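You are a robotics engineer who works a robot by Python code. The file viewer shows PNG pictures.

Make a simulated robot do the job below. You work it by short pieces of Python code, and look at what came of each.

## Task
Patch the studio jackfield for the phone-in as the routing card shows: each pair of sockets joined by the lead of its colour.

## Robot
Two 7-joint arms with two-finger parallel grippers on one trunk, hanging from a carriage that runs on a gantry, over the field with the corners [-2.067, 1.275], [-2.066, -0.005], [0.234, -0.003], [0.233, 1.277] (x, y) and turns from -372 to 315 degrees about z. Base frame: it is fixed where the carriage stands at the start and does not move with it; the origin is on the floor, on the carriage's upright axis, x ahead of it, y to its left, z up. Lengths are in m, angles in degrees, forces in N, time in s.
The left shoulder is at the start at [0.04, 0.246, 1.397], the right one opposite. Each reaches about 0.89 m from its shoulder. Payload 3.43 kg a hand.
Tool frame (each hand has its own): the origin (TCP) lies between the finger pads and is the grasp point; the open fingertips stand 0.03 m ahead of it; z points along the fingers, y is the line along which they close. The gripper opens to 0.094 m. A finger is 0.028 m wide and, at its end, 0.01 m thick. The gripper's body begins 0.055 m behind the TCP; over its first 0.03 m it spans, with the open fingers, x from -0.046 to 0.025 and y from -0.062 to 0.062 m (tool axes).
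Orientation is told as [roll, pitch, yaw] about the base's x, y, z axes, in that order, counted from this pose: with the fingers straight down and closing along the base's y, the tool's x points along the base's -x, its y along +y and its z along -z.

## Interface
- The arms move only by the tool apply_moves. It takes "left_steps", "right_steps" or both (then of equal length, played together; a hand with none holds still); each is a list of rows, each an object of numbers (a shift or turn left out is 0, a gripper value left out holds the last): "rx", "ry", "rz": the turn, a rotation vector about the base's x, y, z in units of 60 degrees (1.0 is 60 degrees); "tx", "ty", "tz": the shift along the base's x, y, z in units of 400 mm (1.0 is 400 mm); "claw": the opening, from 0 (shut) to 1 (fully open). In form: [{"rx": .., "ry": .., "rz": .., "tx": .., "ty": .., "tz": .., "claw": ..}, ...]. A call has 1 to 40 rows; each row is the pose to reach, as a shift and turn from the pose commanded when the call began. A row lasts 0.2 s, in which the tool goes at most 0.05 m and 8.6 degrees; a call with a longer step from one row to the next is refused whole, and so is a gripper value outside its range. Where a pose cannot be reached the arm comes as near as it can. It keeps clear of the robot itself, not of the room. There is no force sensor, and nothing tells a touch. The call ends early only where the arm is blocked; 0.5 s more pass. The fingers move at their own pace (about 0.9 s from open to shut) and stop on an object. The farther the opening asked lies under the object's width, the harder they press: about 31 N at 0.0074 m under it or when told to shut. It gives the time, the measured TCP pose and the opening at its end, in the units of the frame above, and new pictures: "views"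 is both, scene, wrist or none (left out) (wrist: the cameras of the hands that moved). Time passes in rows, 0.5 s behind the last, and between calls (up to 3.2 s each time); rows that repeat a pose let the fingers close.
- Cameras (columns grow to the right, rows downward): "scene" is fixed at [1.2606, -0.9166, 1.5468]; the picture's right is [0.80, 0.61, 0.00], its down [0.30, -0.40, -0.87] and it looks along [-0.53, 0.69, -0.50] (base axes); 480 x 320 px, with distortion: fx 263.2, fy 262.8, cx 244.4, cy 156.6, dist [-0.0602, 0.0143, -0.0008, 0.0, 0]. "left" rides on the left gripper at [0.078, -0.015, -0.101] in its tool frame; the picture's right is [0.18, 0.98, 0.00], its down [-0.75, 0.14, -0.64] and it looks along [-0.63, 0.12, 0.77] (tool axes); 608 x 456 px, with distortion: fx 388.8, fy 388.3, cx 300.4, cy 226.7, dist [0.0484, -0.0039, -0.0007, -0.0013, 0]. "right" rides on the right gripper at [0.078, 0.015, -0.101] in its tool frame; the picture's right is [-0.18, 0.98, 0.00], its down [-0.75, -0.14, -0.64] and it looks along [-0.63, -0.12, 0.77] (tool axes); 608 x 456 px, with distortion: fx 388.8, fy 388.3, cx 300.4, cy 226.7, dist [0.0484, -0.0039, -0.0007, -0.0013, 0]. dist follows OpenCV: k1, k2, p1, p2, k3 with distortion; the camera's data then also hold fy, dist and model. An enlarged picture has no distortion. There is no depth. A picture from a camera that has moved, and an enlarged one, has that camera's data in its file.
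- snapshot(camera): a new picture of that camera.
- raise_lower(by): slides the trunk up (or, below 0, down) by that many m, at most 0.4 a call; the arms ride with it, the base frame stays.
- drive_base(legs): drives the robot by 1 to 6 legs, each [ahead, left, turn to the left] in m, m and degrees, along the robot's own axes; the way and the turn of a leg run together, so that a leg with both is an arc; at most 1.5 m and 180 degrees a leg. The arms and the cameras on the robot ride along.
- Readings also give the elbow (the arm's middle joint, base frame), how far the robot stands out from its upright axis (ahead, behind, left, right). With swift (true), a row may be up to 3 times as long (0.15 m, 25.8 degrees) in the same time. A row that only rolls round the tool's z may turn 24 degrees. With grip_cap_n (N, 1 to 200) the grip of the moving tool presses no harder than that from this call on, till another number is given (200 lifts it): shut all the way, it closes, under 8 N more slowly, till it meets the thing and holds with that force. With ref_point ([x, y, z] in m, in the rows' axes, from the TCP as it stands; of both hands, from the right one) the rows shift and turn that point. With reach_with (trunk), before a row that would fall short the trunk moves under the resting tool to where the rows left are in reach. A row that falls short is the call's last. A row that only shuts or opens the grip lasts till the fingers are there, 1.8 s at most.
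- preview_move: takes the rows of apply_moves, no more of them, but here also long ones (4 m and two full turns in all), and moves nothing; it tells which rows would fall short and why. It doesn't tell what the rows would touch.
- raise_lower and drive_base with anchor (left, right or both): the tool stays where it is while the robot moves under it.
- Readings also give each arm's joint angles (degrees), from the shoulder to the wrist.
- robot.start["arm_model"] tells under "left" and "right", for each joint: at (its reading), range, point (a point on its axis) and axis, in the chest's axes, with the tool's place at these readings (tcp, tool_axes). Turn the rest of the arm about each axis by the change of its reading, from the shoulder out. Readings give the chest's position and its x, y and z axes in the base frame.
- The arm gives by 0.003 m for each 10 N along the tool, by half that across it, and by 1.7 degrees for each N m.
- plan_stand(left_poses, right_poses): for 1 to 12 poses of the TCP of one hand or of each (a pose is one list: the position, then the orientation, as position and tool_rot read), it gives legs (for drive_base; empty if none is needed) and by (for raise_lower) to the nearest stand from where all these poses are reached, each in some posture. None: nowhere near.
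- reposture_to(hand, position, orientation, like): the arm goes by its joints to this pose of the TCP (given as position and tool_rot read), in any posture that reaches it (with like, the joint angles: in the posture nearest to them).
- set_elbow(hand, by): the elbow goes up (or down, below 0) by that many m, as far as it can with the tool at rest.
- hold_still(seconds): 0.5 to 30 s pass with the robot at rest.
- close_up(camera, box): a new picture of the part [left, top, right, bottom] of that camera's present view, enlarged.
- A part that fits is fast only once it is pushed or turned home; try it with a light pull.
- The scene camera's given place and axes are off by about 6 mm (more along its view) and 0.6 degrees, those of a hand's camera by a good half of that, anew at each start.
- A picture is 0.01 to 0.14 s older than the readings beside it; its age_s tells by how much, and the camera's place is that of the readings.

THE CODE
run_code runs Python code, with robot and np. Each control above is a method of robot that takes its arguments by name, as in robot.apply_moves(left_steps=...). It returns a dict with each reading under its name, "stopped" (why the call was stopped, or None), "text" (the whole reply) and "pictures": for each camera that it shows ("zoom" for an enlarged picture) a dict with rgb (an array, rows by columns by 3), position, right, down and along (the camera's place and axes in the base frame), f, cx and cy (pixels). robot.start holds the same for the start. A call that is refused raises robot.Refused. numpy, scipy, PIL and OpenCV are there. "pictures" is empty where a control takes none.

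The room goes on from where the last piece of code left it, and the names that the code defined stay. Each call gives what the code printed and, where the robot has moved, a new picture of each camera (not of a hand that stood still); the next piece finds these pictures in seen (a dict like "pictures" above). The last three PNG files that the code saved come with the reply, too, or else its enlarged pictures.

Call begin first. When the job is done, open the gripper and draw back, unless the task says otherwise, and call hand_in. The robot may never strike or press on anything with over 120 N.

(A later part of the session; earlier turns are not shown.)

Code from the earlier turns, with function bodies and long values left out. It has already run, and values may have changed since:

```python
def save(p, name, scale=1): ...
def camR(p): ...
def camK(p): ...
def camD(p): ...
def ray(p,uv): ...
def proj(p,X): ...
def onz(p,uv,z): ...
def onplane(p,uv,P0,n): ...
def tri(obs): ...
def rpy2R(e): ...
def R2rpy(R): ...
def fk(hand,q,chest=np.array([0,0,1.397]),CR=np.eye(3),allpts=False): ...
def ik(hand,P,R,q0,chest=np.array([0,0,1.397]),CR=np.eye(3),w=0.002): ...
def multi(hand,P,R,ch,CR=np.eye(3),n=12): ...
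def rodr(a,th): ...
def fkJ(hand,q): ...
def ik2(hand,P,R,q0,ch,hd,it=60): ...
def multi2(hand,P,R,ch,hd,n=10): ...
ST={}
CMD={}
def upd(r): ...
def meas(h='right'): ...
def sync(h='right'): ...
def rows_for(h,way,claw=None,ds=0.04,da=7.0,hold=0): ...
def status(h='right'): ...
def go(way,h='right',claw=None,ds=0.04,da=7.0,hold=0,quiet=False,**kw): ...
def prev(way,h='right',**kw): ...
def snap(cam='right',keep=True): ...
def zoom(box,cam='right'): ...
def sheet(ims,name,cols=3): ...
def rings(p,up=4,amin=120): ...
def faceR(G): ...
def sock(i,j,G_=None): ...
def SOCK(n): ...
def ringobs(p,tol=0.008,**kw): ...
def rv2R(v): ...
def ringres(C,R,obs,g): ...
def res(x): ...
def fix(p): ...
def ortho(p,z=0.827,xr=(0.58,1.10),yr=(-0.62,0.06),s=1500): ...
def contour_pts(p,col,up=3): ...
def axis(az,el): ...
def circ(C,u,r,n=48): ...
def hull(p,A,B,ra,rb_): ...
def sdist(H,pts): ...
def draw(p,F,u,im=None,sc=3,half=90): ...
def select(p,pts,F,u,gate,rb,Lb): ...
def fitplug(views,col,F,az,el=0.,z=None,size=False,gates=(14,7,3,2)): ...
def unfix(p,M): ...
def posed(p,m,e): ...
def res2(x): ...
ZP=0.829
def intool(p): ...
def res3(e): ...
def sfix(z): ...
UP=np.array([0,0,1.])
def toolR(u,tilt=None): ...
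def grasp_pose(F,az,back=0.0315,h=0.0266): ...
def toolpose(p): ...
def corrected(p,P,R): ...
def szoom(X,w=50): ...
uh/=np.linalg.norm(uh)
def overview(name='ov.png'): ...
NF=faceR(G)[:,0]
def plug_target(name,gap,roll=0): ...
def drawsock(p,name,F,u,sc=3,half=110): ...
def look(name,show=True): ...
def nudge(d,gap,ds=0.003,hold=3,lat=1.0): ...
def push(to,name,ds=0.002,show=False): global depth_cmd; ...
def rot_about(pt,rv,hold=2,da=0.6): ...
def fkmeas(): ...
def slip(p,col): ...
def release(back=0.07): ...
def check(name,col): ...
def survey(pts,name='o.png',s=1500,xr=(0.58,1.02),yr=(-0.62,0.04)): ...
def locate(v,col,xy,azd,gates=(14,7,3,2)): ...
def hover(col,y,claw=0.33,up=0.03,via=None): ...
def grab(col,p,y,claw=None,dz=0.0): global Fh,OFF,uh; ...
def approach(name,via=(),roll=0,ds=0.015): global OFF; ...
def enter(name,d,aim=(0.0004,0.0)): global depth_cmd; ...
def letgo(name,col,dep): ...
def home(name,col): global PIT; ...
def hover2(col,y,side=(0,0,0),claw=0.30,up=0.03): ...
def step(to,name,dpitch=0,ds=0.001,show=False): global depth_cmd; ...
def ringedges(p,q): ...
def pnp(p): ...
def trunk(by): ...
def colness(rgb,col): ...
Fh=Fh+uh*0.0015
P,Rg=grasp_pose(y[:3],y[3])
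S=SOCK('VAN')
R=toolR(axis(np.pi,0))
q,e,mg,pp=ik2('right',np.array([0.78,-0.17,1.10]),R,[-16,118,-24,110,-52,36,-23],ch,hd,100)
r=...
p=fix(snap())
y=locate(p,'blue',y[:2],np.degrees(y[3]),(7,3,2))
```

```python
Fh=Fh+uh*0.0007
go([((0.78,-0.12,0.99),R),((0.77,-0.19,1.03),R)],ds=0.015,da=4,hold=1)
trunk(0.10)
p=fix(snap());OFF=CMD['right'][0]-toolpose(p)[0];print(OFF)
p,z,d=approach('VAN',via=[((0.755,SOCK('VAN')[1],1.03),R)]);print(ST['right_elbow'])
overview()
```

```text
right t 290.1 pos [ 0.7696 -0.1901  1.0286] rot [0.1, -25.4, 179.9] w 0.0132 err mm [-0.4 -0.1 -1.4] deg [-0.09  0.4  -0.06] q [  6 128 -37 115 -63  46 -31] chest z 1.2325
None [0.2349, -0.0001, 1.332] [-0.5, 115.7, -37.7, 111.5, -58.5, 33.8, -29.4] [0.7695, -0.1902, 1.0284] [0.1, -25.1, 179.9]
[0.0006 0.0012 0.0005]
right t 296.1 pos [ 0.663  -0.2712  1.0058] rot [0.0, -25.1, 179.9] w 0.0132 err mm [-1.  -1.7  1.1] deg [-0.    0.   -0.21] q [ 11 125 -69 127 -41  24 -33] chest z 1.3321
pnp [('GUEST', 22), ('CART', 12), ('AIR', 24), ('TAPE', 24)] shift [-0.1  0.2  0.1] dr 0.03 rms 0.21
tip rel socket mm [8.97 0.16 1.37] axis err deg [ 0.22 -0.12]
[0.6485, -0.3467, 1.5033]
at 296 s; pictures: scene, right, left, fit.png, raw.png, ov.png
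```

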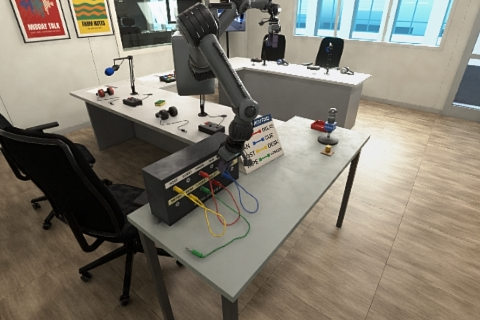

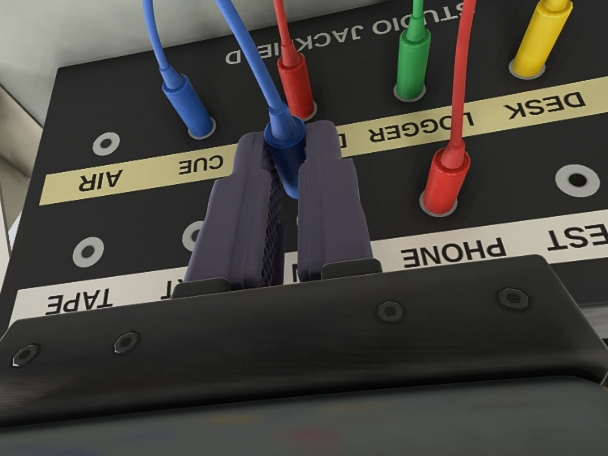

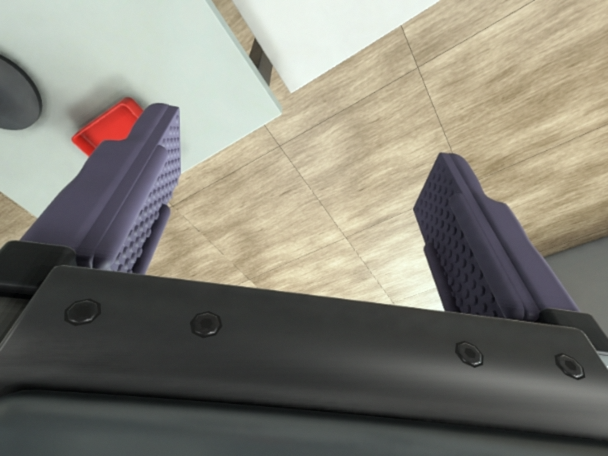

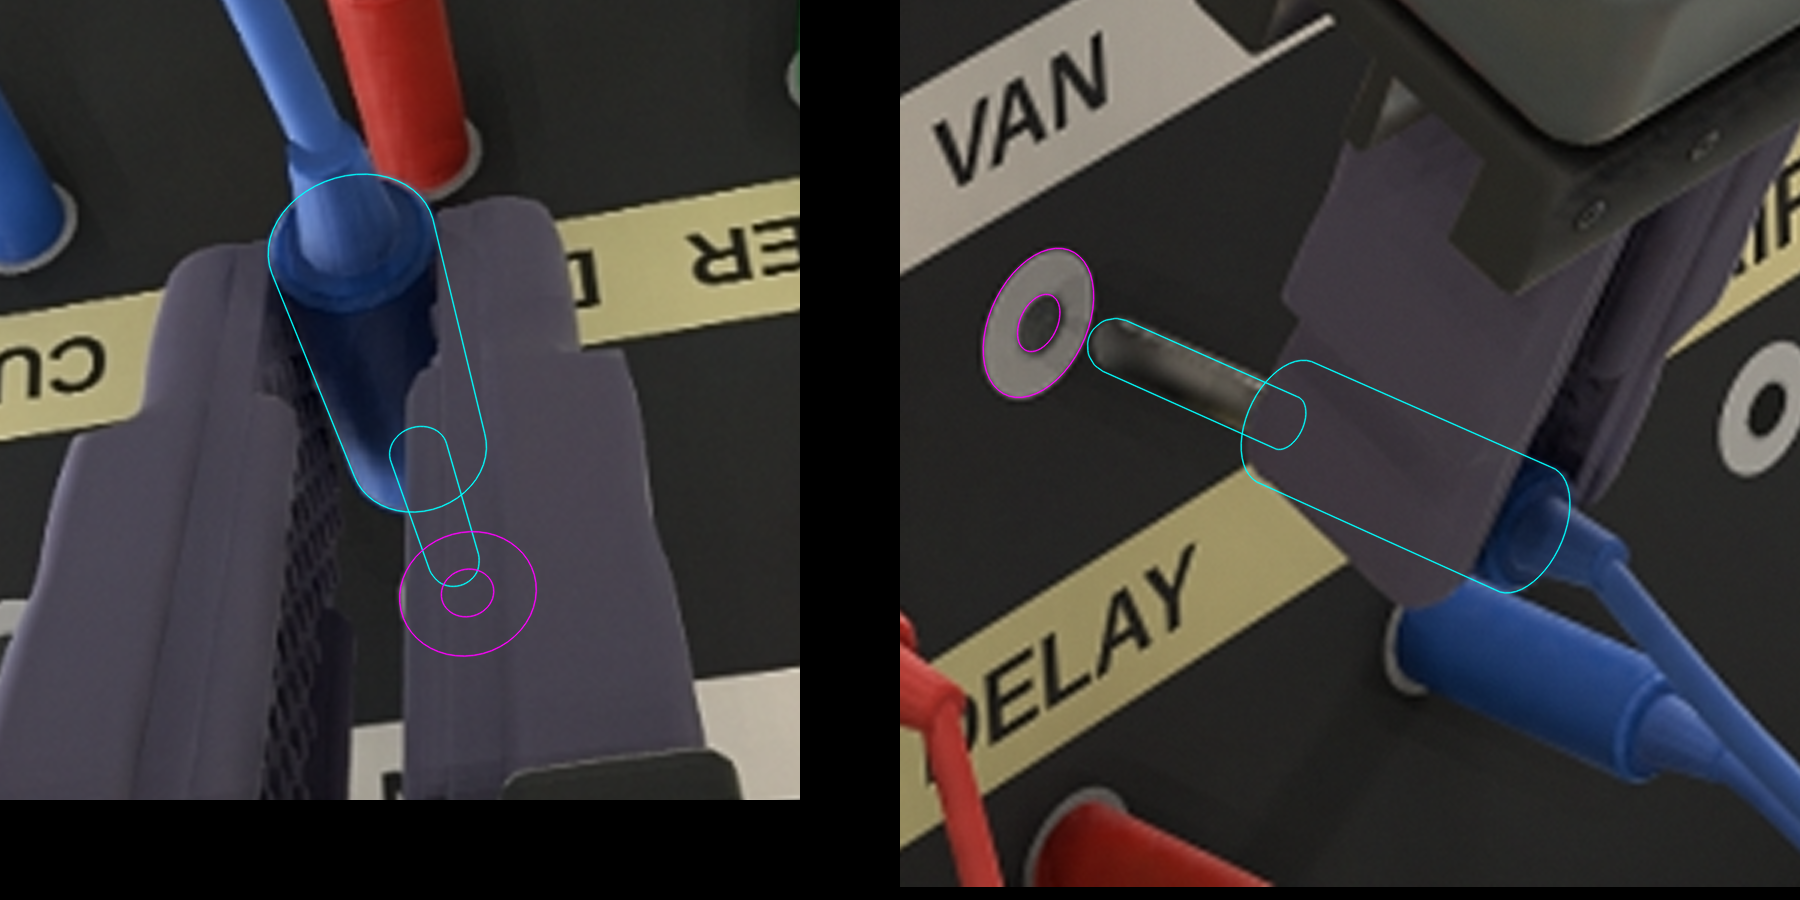

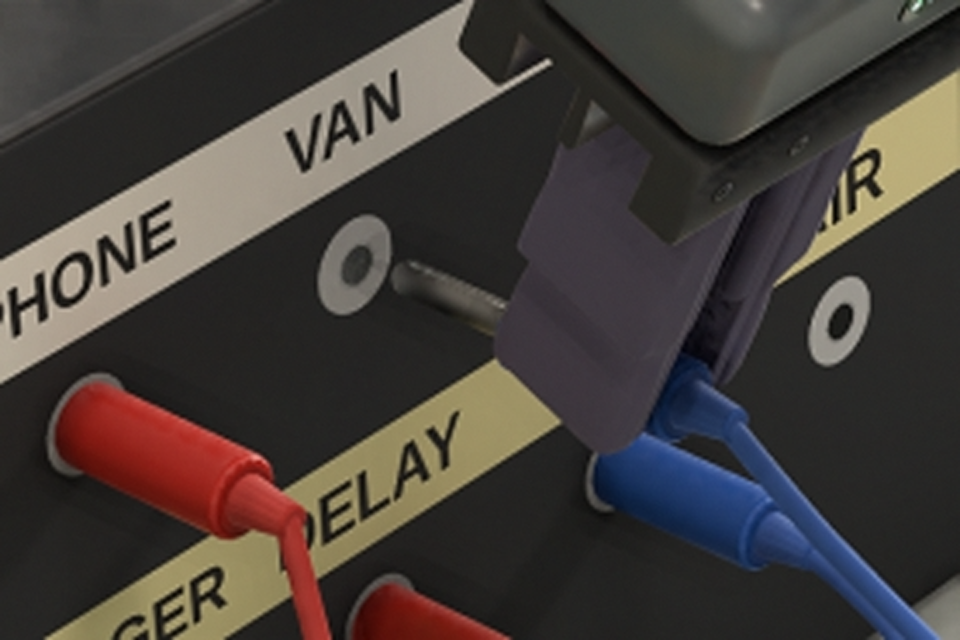

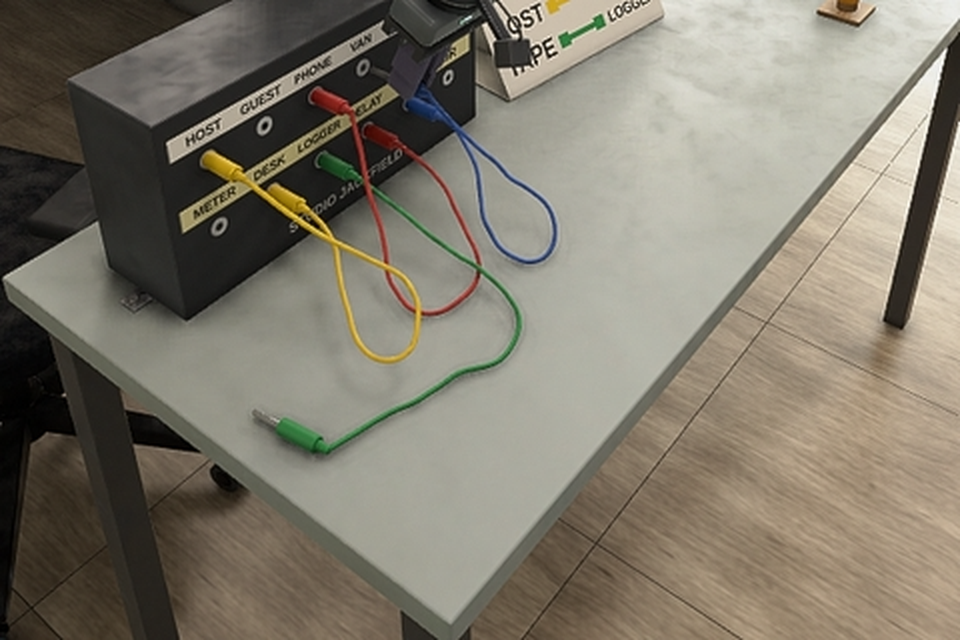

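```python
Pc,Rc=CMD['right'];r=prev([(Pc-NF*0.055,Rc)],ds=0.01)
if 'every row' in r['text']:
    p,z,d=enter('VAN',d,(0.0004,0.0));print('slip',slip(p,'blue'))
```

```text
6 every row is in reach
right t 297.4 pos [ 0.6572 -0.2695  1.0054] rot [0.1, -25.1, 179.9] w 0.0132 err mm [ 1.2 -0.2  2.1] deg [-0.09  0.   -0.17] q [ 11 126 -70 128 -40  23 -32] chest z 1.3321
pnp [('GUEST', 16), ('CART', 13), ('AIR', 24), ('TAPE', 24)] shift [-0.1 -1.  -0.3] dr 0.02 rms 0.22
tip rel socket mm [2.27 1.61 0.85] axis err deg [ 0.23 -0.13]
right t 299.3 pos [ 0.6455 -0.2707  1.0027] rot [0.2, -25.0, -180.0] w 0.0132 err mm [-0.3 -0.6 -0.1] deg [-0.18 -0.1  -0.03] q [ 11 126 -71 130 -40  22 -32] chest z 1.3321
pnp [('GUEST', 14), ('CART', 18), ('AIR', 24), ('TAPE', 24)] shift [ 0.1  1.1 -0.2] dr 0.03 rms 0.22
tip rel socket mm [-7.79  0.18 -0.81] axis err deg [ 0.06 -0.14]
slip 0.5630642395273986
at 299 s; pictures: scene, right, fit.png, raw.png
```

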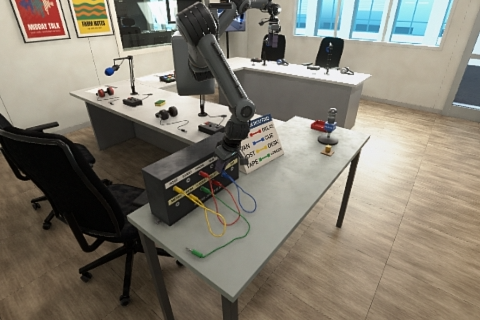

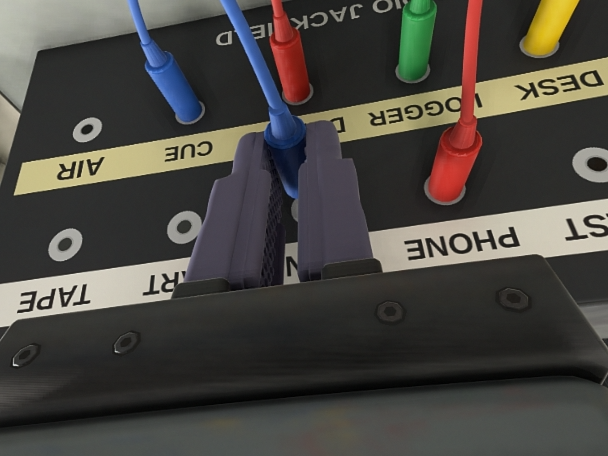

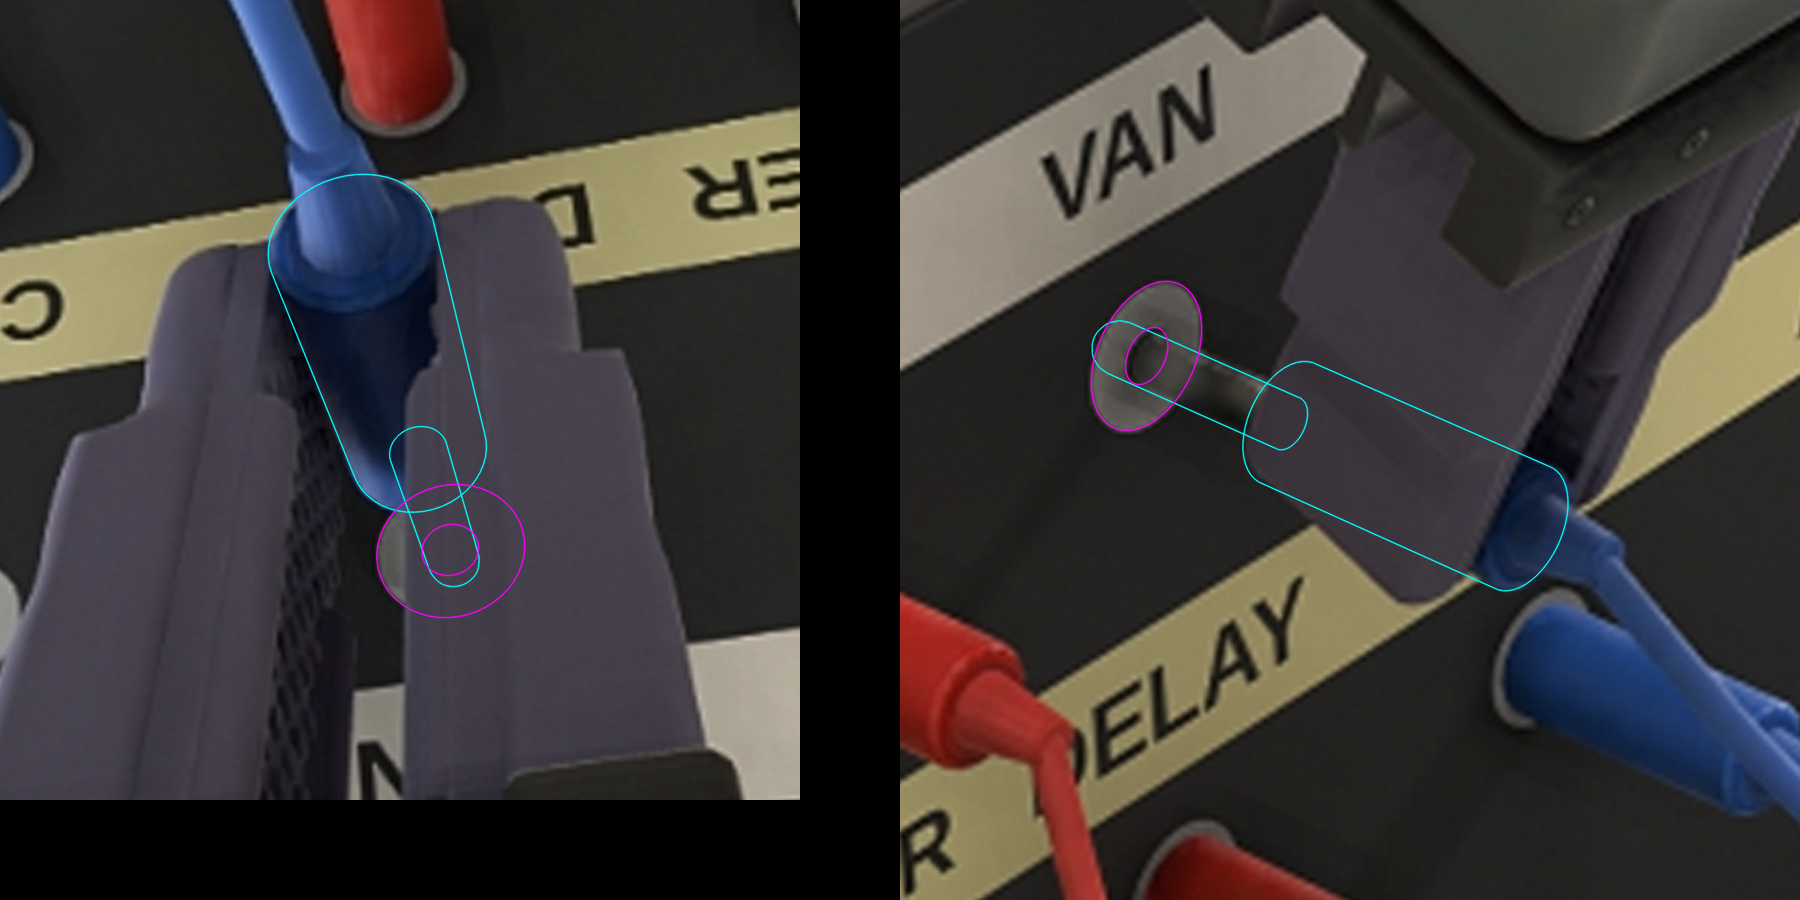

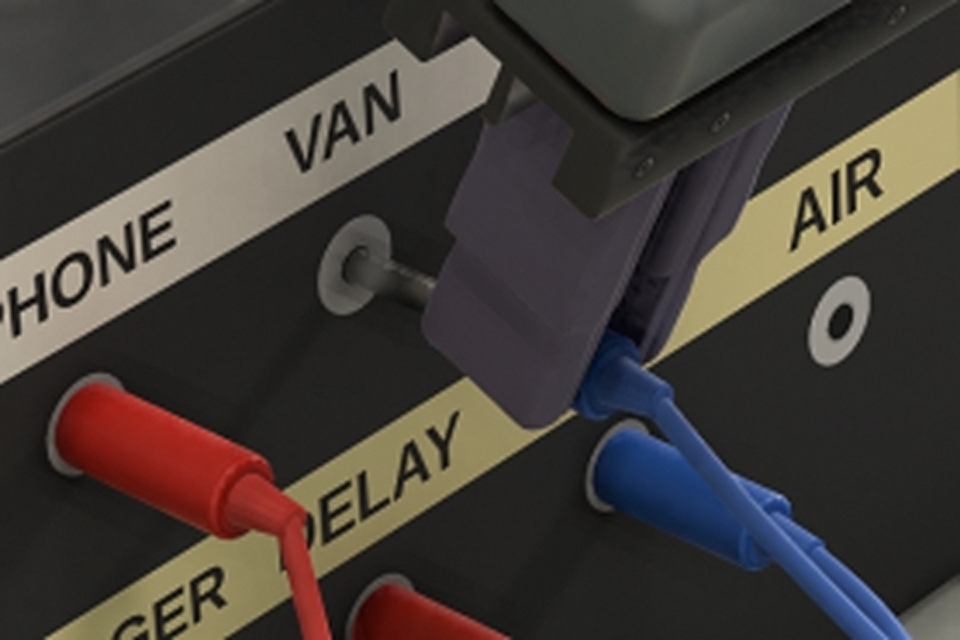

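```python
dep=home('VAN','blue');print(dep)
if dep: letgo('VAN','blue',dep)
```

```text
pnp [('GUEST', 12), ('CART', 24), ('AIR', 24), ('TAPE', 24)] shift [ 0.7 -0.5  0.9] dr 0.03 rms 0.23
tip rel socket mm [-15.67   0.07  -0.71] axis err deg [-0.06 -0.51]
   commanded depth 17.0 lag mm 1.33 q [ 12 126 -72 131 -39  20 -32]
   slip -0.08
pnp [('GUEST', 10), ('CART', 24), ('AIR', 24), ('TAPE', 24)] shift [ 0.6 -0.8 -1.7] dr 0.02 rms 0.24
tip rel socket mm [-20.02   0.08  -0.68] axis err deg [-0.35  0.21]
   commanded depth 26.0 lag mm 5.98 q [ 11 126 -72 132 -39  20 -32]
   slip 0.27
pnp [('CART', 24), ('AIR', 24), ('TAPE', 24)] shift [ 0.3  0.6 -0.1] dr 0.02 rms 0.21
tip rel socket mm [-26.91   0.12  -0.7 ] axis err deg [-0.13  0.15]
   commanded depth 33.0 lag mm 6.09 q [ 12 126 -73 133 -38  19 -32]
   slip 0.59
pnp [('CART', 24), ('AIR', 24), ('TAPE', 24)] shift [-0.3 -0.6 -0.6] dr 0.02 rms 0.24
tip rel socket mm [-30.27   0.09  -0.67] axis err deg [-0.04 -0.01]
   commanded depth 37.0 lag mm 6.73 q [ 12 127 -74 133 -38  19 -32]
   slip 0.1
pnp [('CART', 24), ('AIR', 24), ('TAPE', 24)] shift [ 0.6 -0.1  0.4] dr 0.02 rms 0.23
tip rel socket mm [-30.89   0.08  -0.68] axis err deg [-0.17  0.14]
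   commanded depth 39.5 lag mm 8.61 q [ 12 127 -74 133 -38  19 -32]
   slip -0.31
0.03089197248045981
pnp [('CART', 24), ('AIR', 24), ('TAPE', 24)] shift [ 0.5 -0.8  0.7] dr 0.02 rms 0.24
tip rel socket mm [-30.78   0.05  -0.5 ] axis err deg [-0.29  0.49]
   commanded depth 28.1 lag mm -2.69 q [ 12 127 -73 133 -38  19 -32]
pnp [('CART', 24), ('AIR', 24), ('TAPE', 24)] shift [ 0.5 -0.5  0.5] dr 0.03 rms 0.25
tip rel socket mm [-30.77   0.04  -0.57] axis err deg [-0.31  0.21]
   commanded depth 31.2 lag mm 0.42 q [ 12 127 -73 133 -38  19 -32]
right t 311.3 pos [ 0.6817 -0.2706  1.0673] rot [0.2, -25.1, -179.9] w 0.0314 err mm [-0.6 -0.6  1.4] deg [-0.18  0.    0.07] q [ 11 134 -64 128 -44  34 -34] chest z 1.3321
VAN shoulder stands off the face by mm 0.33 332
at 311 s; pictures: scene, right, fit.png, raw.png, ov.png
```

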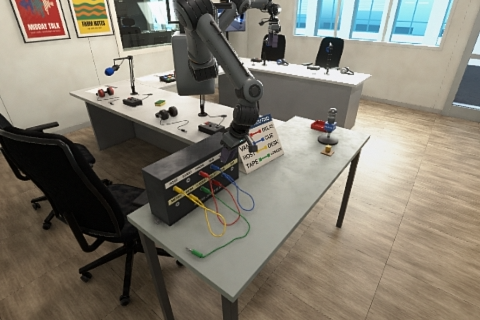

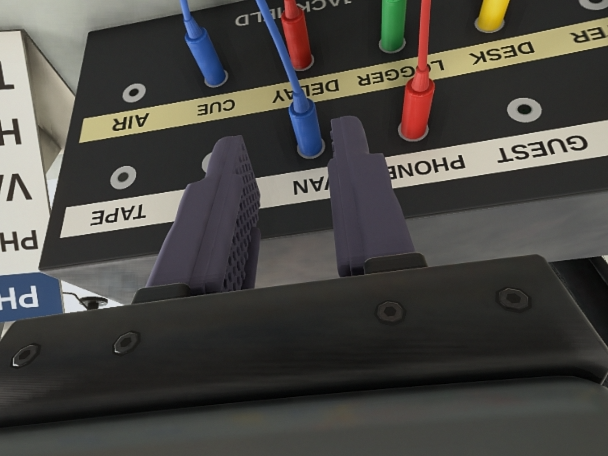

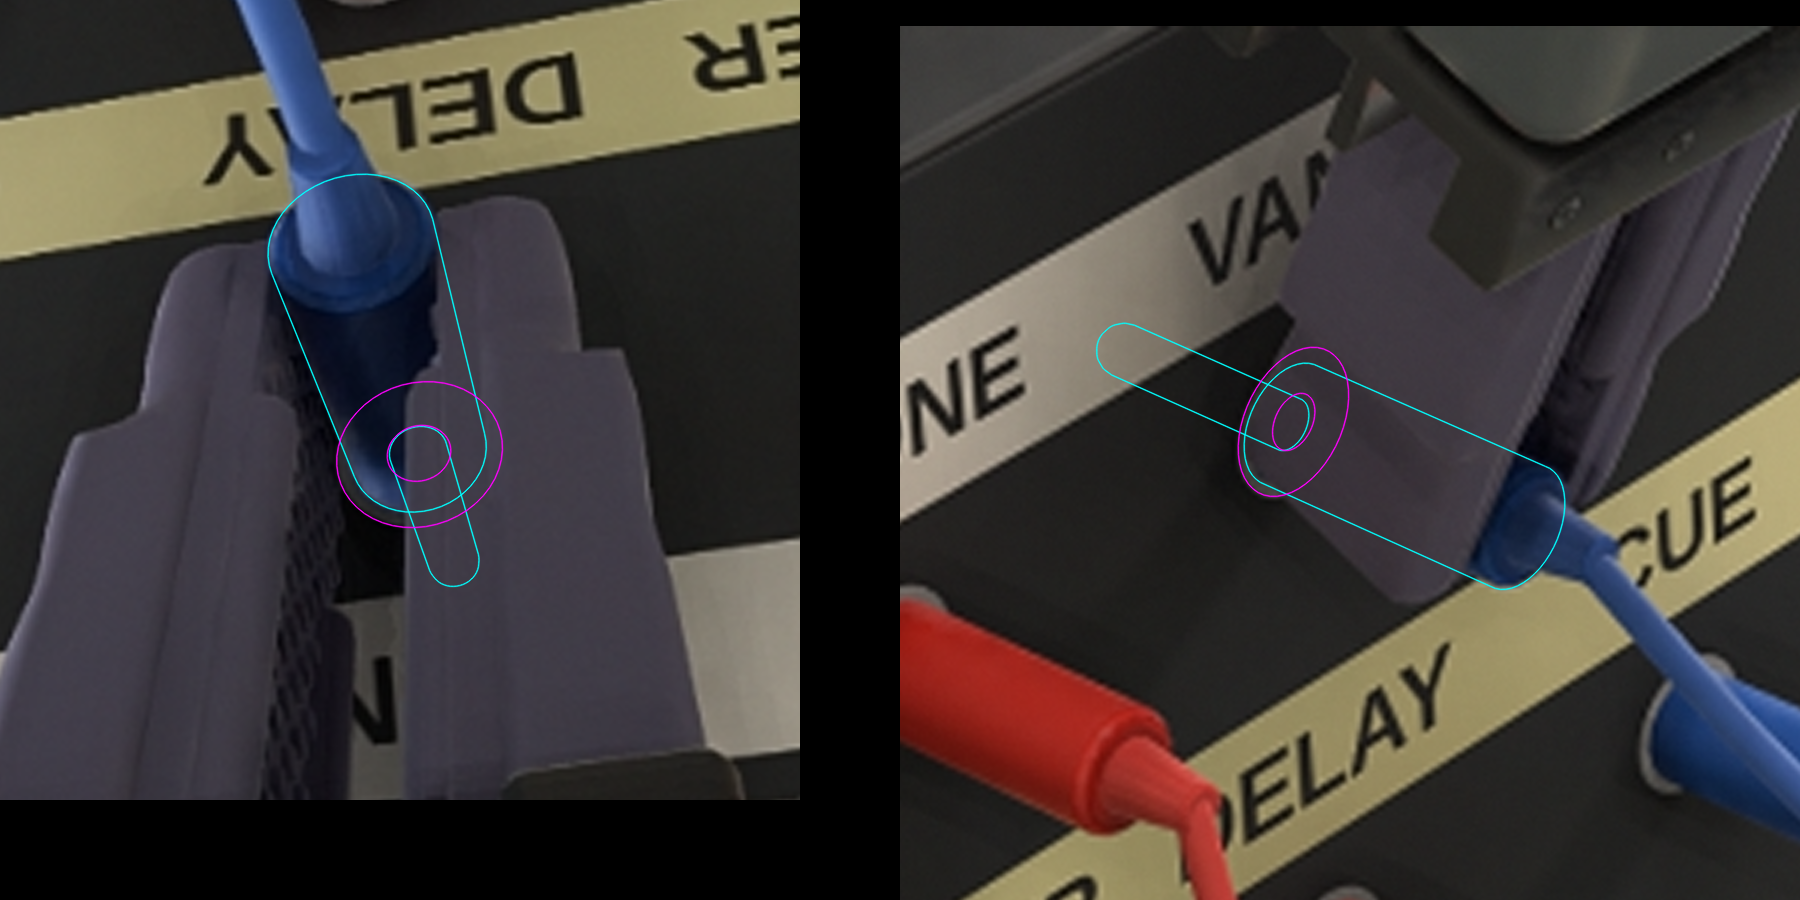

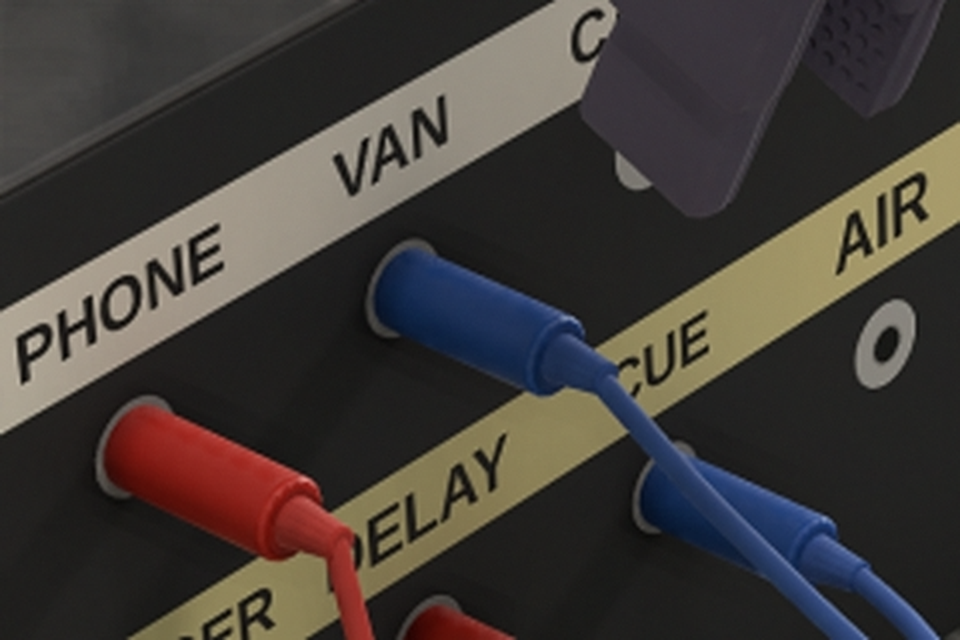

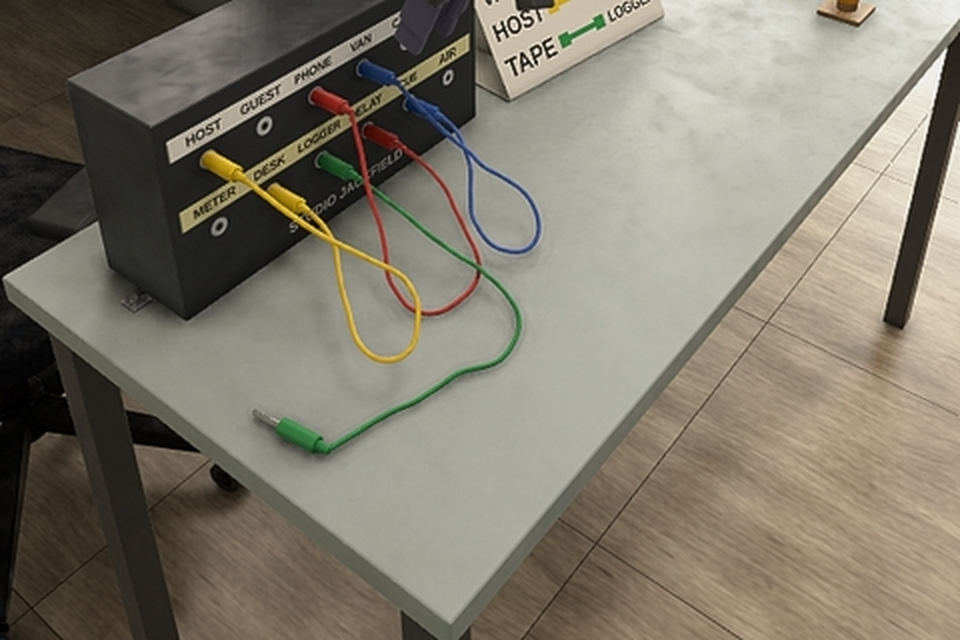

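```python
R=toolR(axis(np.pi,0))
go([((0.76,-0.30,1.08),R),((0.79,-0.47,1.05),R)],ds=0.03,hold=1)
trunk(-0.085);OFF=np.zeros(3)
z=szoom([0.765,-0.54,ZP],40);y=locate(z,'green',(0.748,-0.541),186,(20,14,7,3,2))
P,Rg=grasp_pose(y[:3],y[3]);prev([(P+[0.04,0,0.16],Rg),(P,Rg)])
p,y=hover2('green',y,claw=0.33)
```

```text
right t 313.7 pos [ 0.7899 -0.4692  1.0498] rot [0.1, -25.1, -179.9] w 0.0314 err mm [-0.1  0.8 -0.2] deg [-0.09  0.1   0.14] q [ -3 121 -76  84 -40  53 -62] chest z 1.3321
None [0.2351, 0.0003, 1.2504] [-4.3, 130.8, -76.0, 86.1, -42.0, 60.4, -65.9] [0.7898, -0.4693, 1.0502] [0.2, -25.1, -179.9]
plug green [ 0.749 -0.542] az 187.6 rms 0.66 [418]
8 every row is in reach
right t 319.2 pos [ 0.7804 -0.5385  0.8844] rot [-0.1, -24.9, -172.5] w 0.0314 err mm [ 0.2 -0.7 -1.2] deg [ 0.1  -0.09 -0.11] q [ -7 107 -82  69 -31  51 -69] chest z 1.2503
plug green [ 0.7511 -0.5418] az 187.4 rms 0.49 [275]
at 319 s; pictures: scene, right, left, fit.png
```

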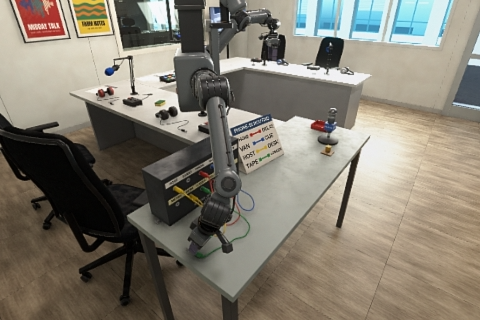

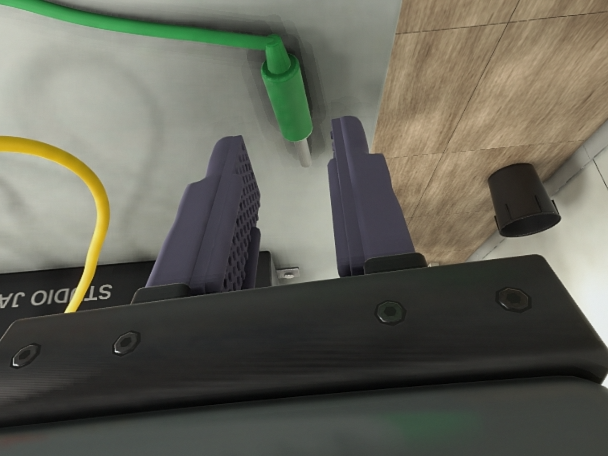

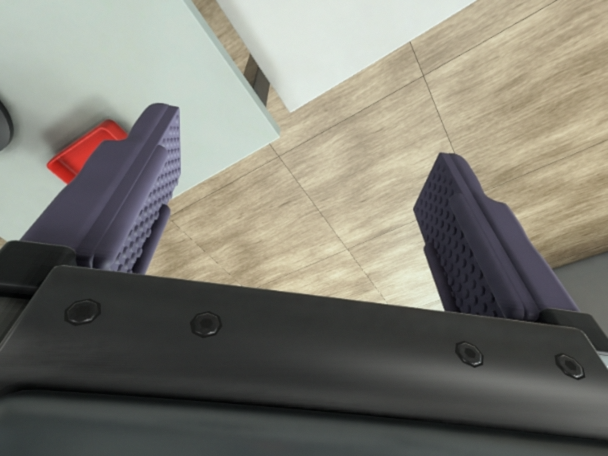

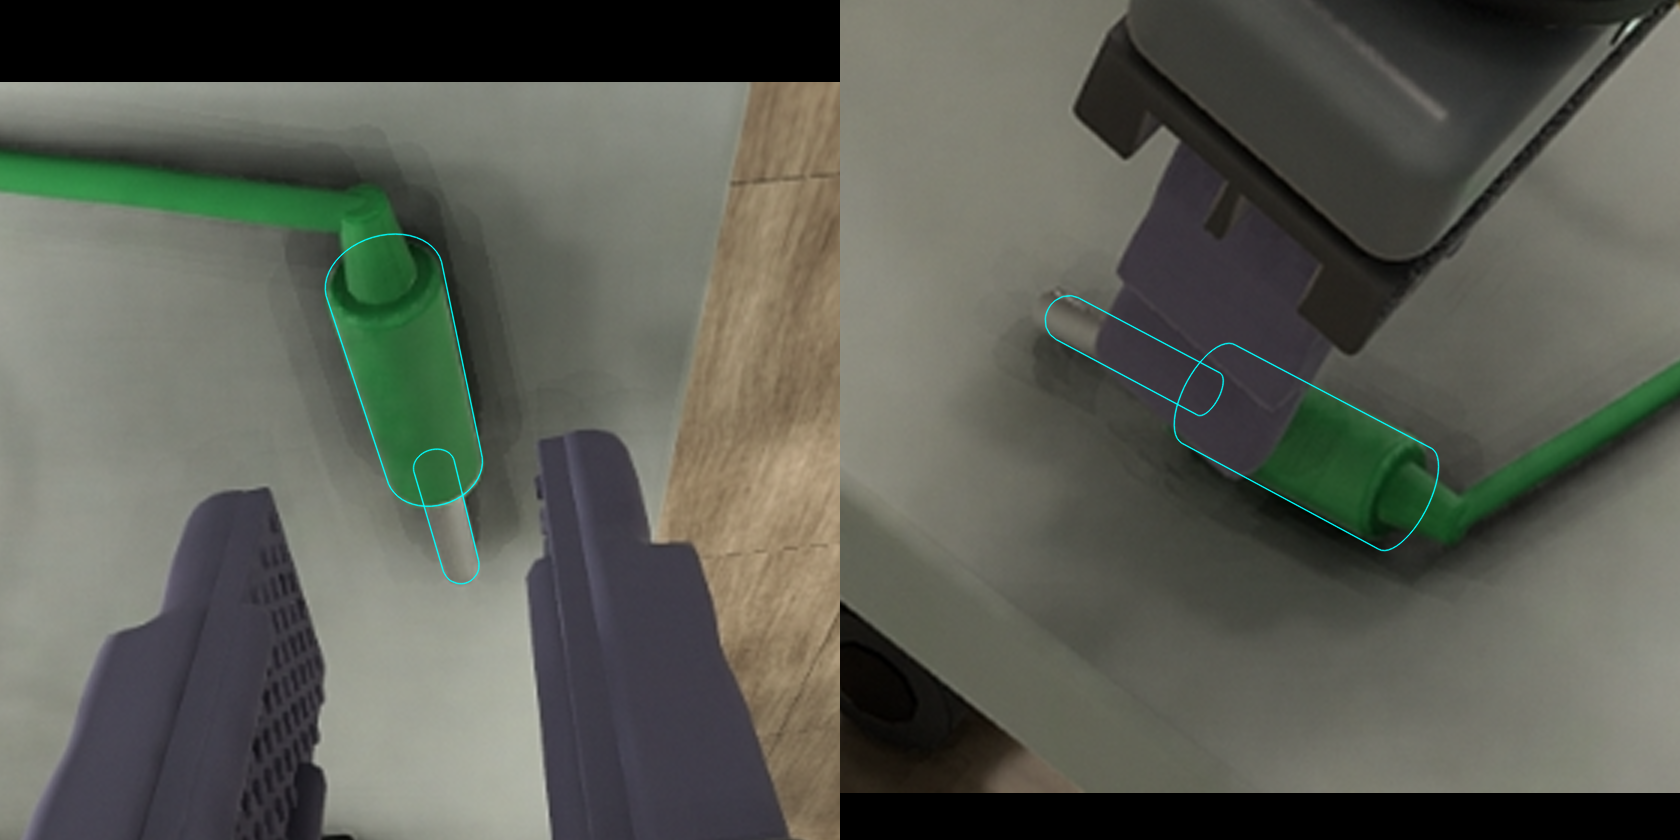

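```python
grab('green',p,y)
way=[((0.80,-0.545,0.93),Rg),((0.83,-0.51,1.0),R),((0.83,-0.42,1.07),R)]
r=prev(way)
if 'every row' in r['text']:
    go(way,ds=0.015,da=4,hold=2);overview()
```

```text
plug green [ 0.7495 -0.5417] az 187.0 rms 0.81 [278]
plug green [ 0.7507 -0.5409] az 186.3 rms 1.0 [217]
left to go mm [ 2.8 -0.2  0.1]
right t 323.2 pos [ 0.7802 -0.5387  0.8568] rot [-0.1, -24.9, -172.5] w 0.0131 err mm [-1.  -0.4  0.9] deg [ 0.1  -0.09  0.03] q [ -8 103 -80  66 -31  50 -69] chest z 1.2503
Fh [-0.0149 -0.      0.0361] uh [-0.907  -0.      0.4211] slip -0.6903203942689509 w 0.0131
8 every row is in reach
right t 328.6 pos [ 0.8297 -0.4184  1.0705] rot [-0.1, -24.8, 179.9] w 0.0131 err mm [-0.3  1.6  0.5] deg [ 0.09 -0.2  -0.14] q [-10 133 -66  85 -46  65 -63] chest z 1.2462
at 329 s; pictures: scene, right, fit.png, ov.png
```

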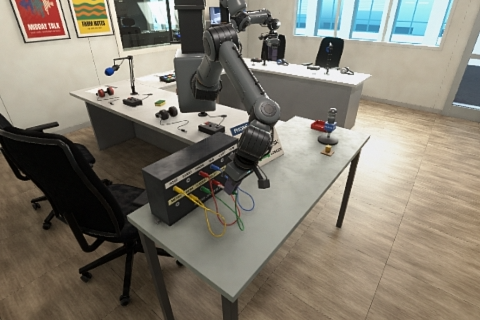

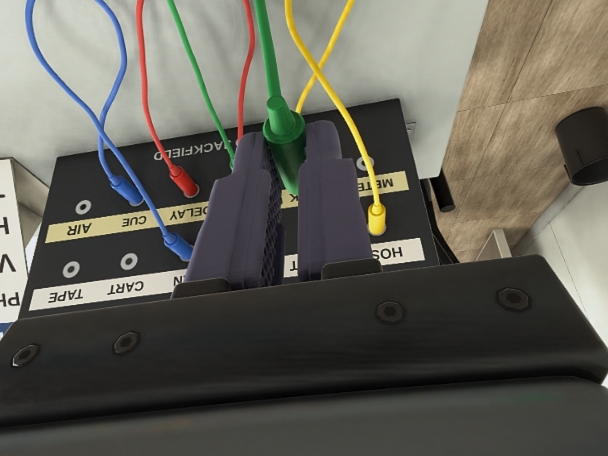

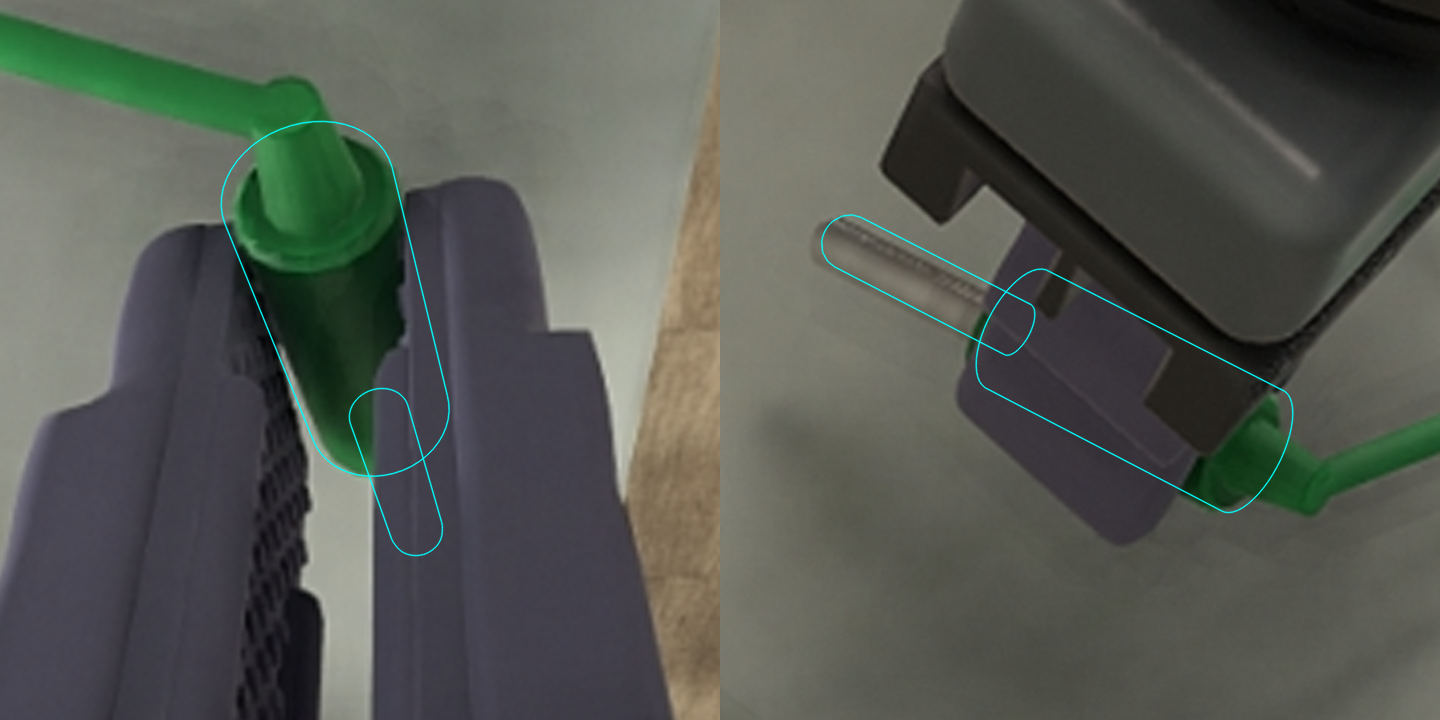

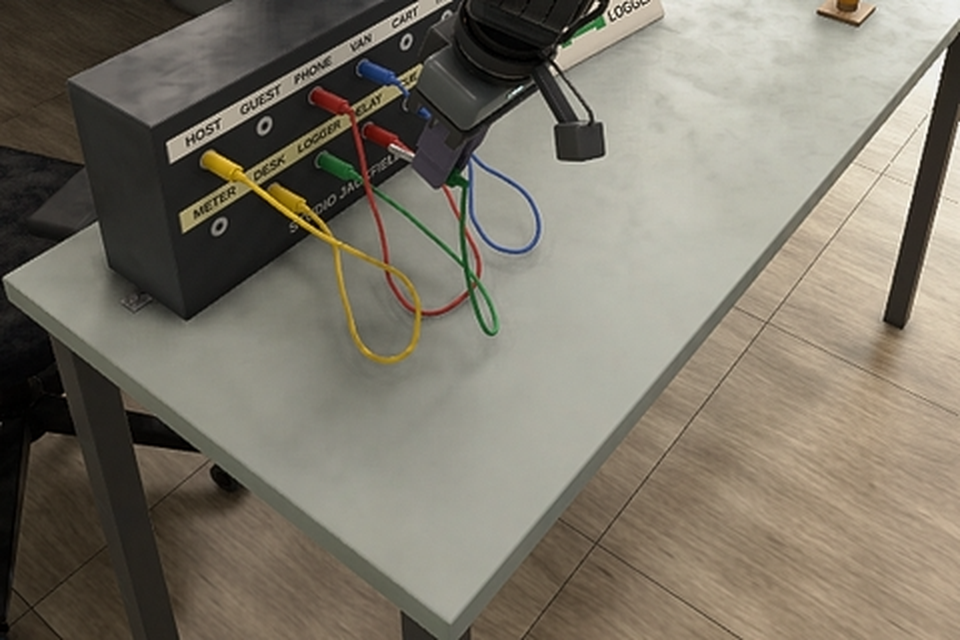

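```python
Fh=Fh+uh*0.0018
trunk(0.115)
p=fix(snap());OFF=CMD['right'][0]-toolpose(p)[0];print(OFF)
S=SOCK('TAPE')
way=[((0.81,-0.30,1.12),R),((0.78,-0.16,1.09),R),((0.74,S[1],1.02),R)]
r=prev(way+[((0.70,S[1],1.003),R),((0.608,S[1],1.003),R)])
if 'every row' in r['text']:
    go(way,ds=0.015,da=4,hold=2);overview()
```

```text
None [0.2339, -0.0004, 1.3596] [-10.2, 119.3, -62.7, 81.6, -43.5, 53.7, -58.1] [0.8286, -0.4179, 1.0689] [-0.1, -24.8, 179.9]
[ 0.0006  0.0015 -0.0009]
16 every row is in reach
right t 336.6 pos [ 0.7391 -0.1441  1.0211] rot [-0.2, -24.8, 180.0] w 0.0131 err mm [-0.9 -1.2  1.1] deg [ 0.18 -0.2  -0.08] q [-12 113 -28 116 -52  28 -19] chest z 1.3596
at 337 s; pictures: scene, right, left, ov.png
```

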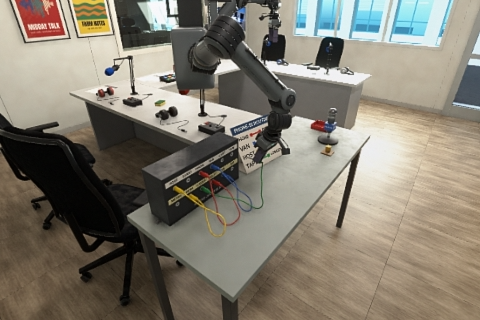

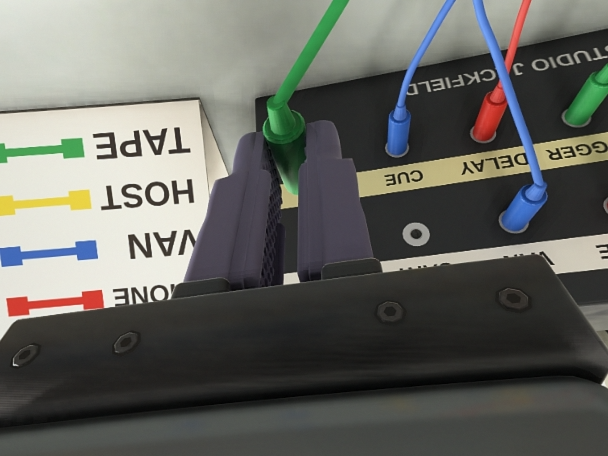

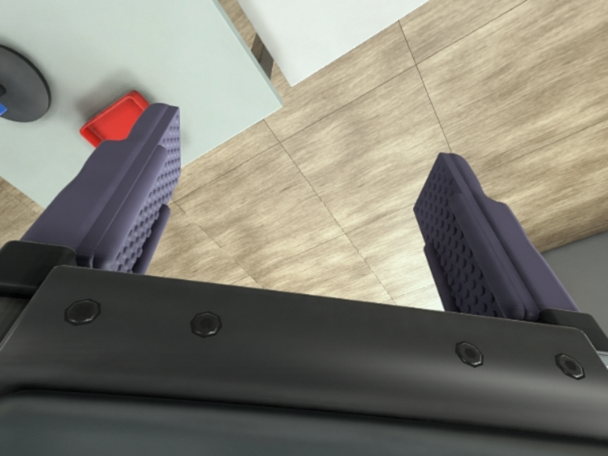

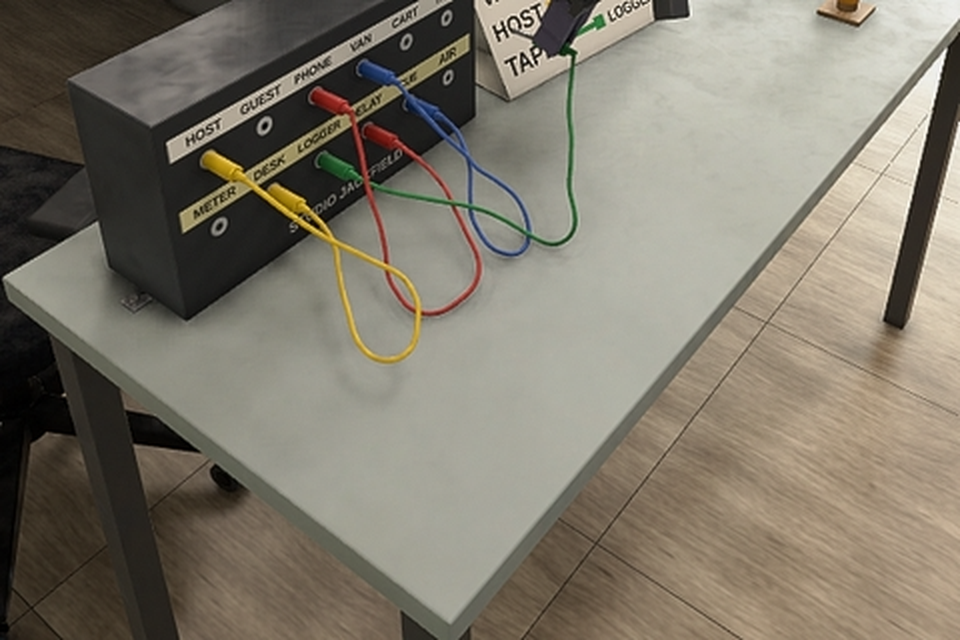

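```python
p,z,d=approach('TAPE');print(ST['right_elbow'])
```

```text
right t 338.5 pos [ 0.662  -0.1399  1.0046] rot [-0.1, -24.8, 179.9] w 0.0131 err mm [1.7 1.4 2.2] deg [ 0.09 -0.11 -0.25] q [ -8 113 -36 130 -46  18 -12] chest z 1.3596
pnp [('CART', 24), ('AIR', 16)] shift [ 0.4 -0.8  0.1] dr 0.01 rms 0.19
tip rel socket mm [11.17  2.46  1.66] axis err deg [ 0.2  -0.18]
[0.7078, -0.3182, 1.4696]
at 339 s; pictures: scene, right, fit.png, raw.png
```

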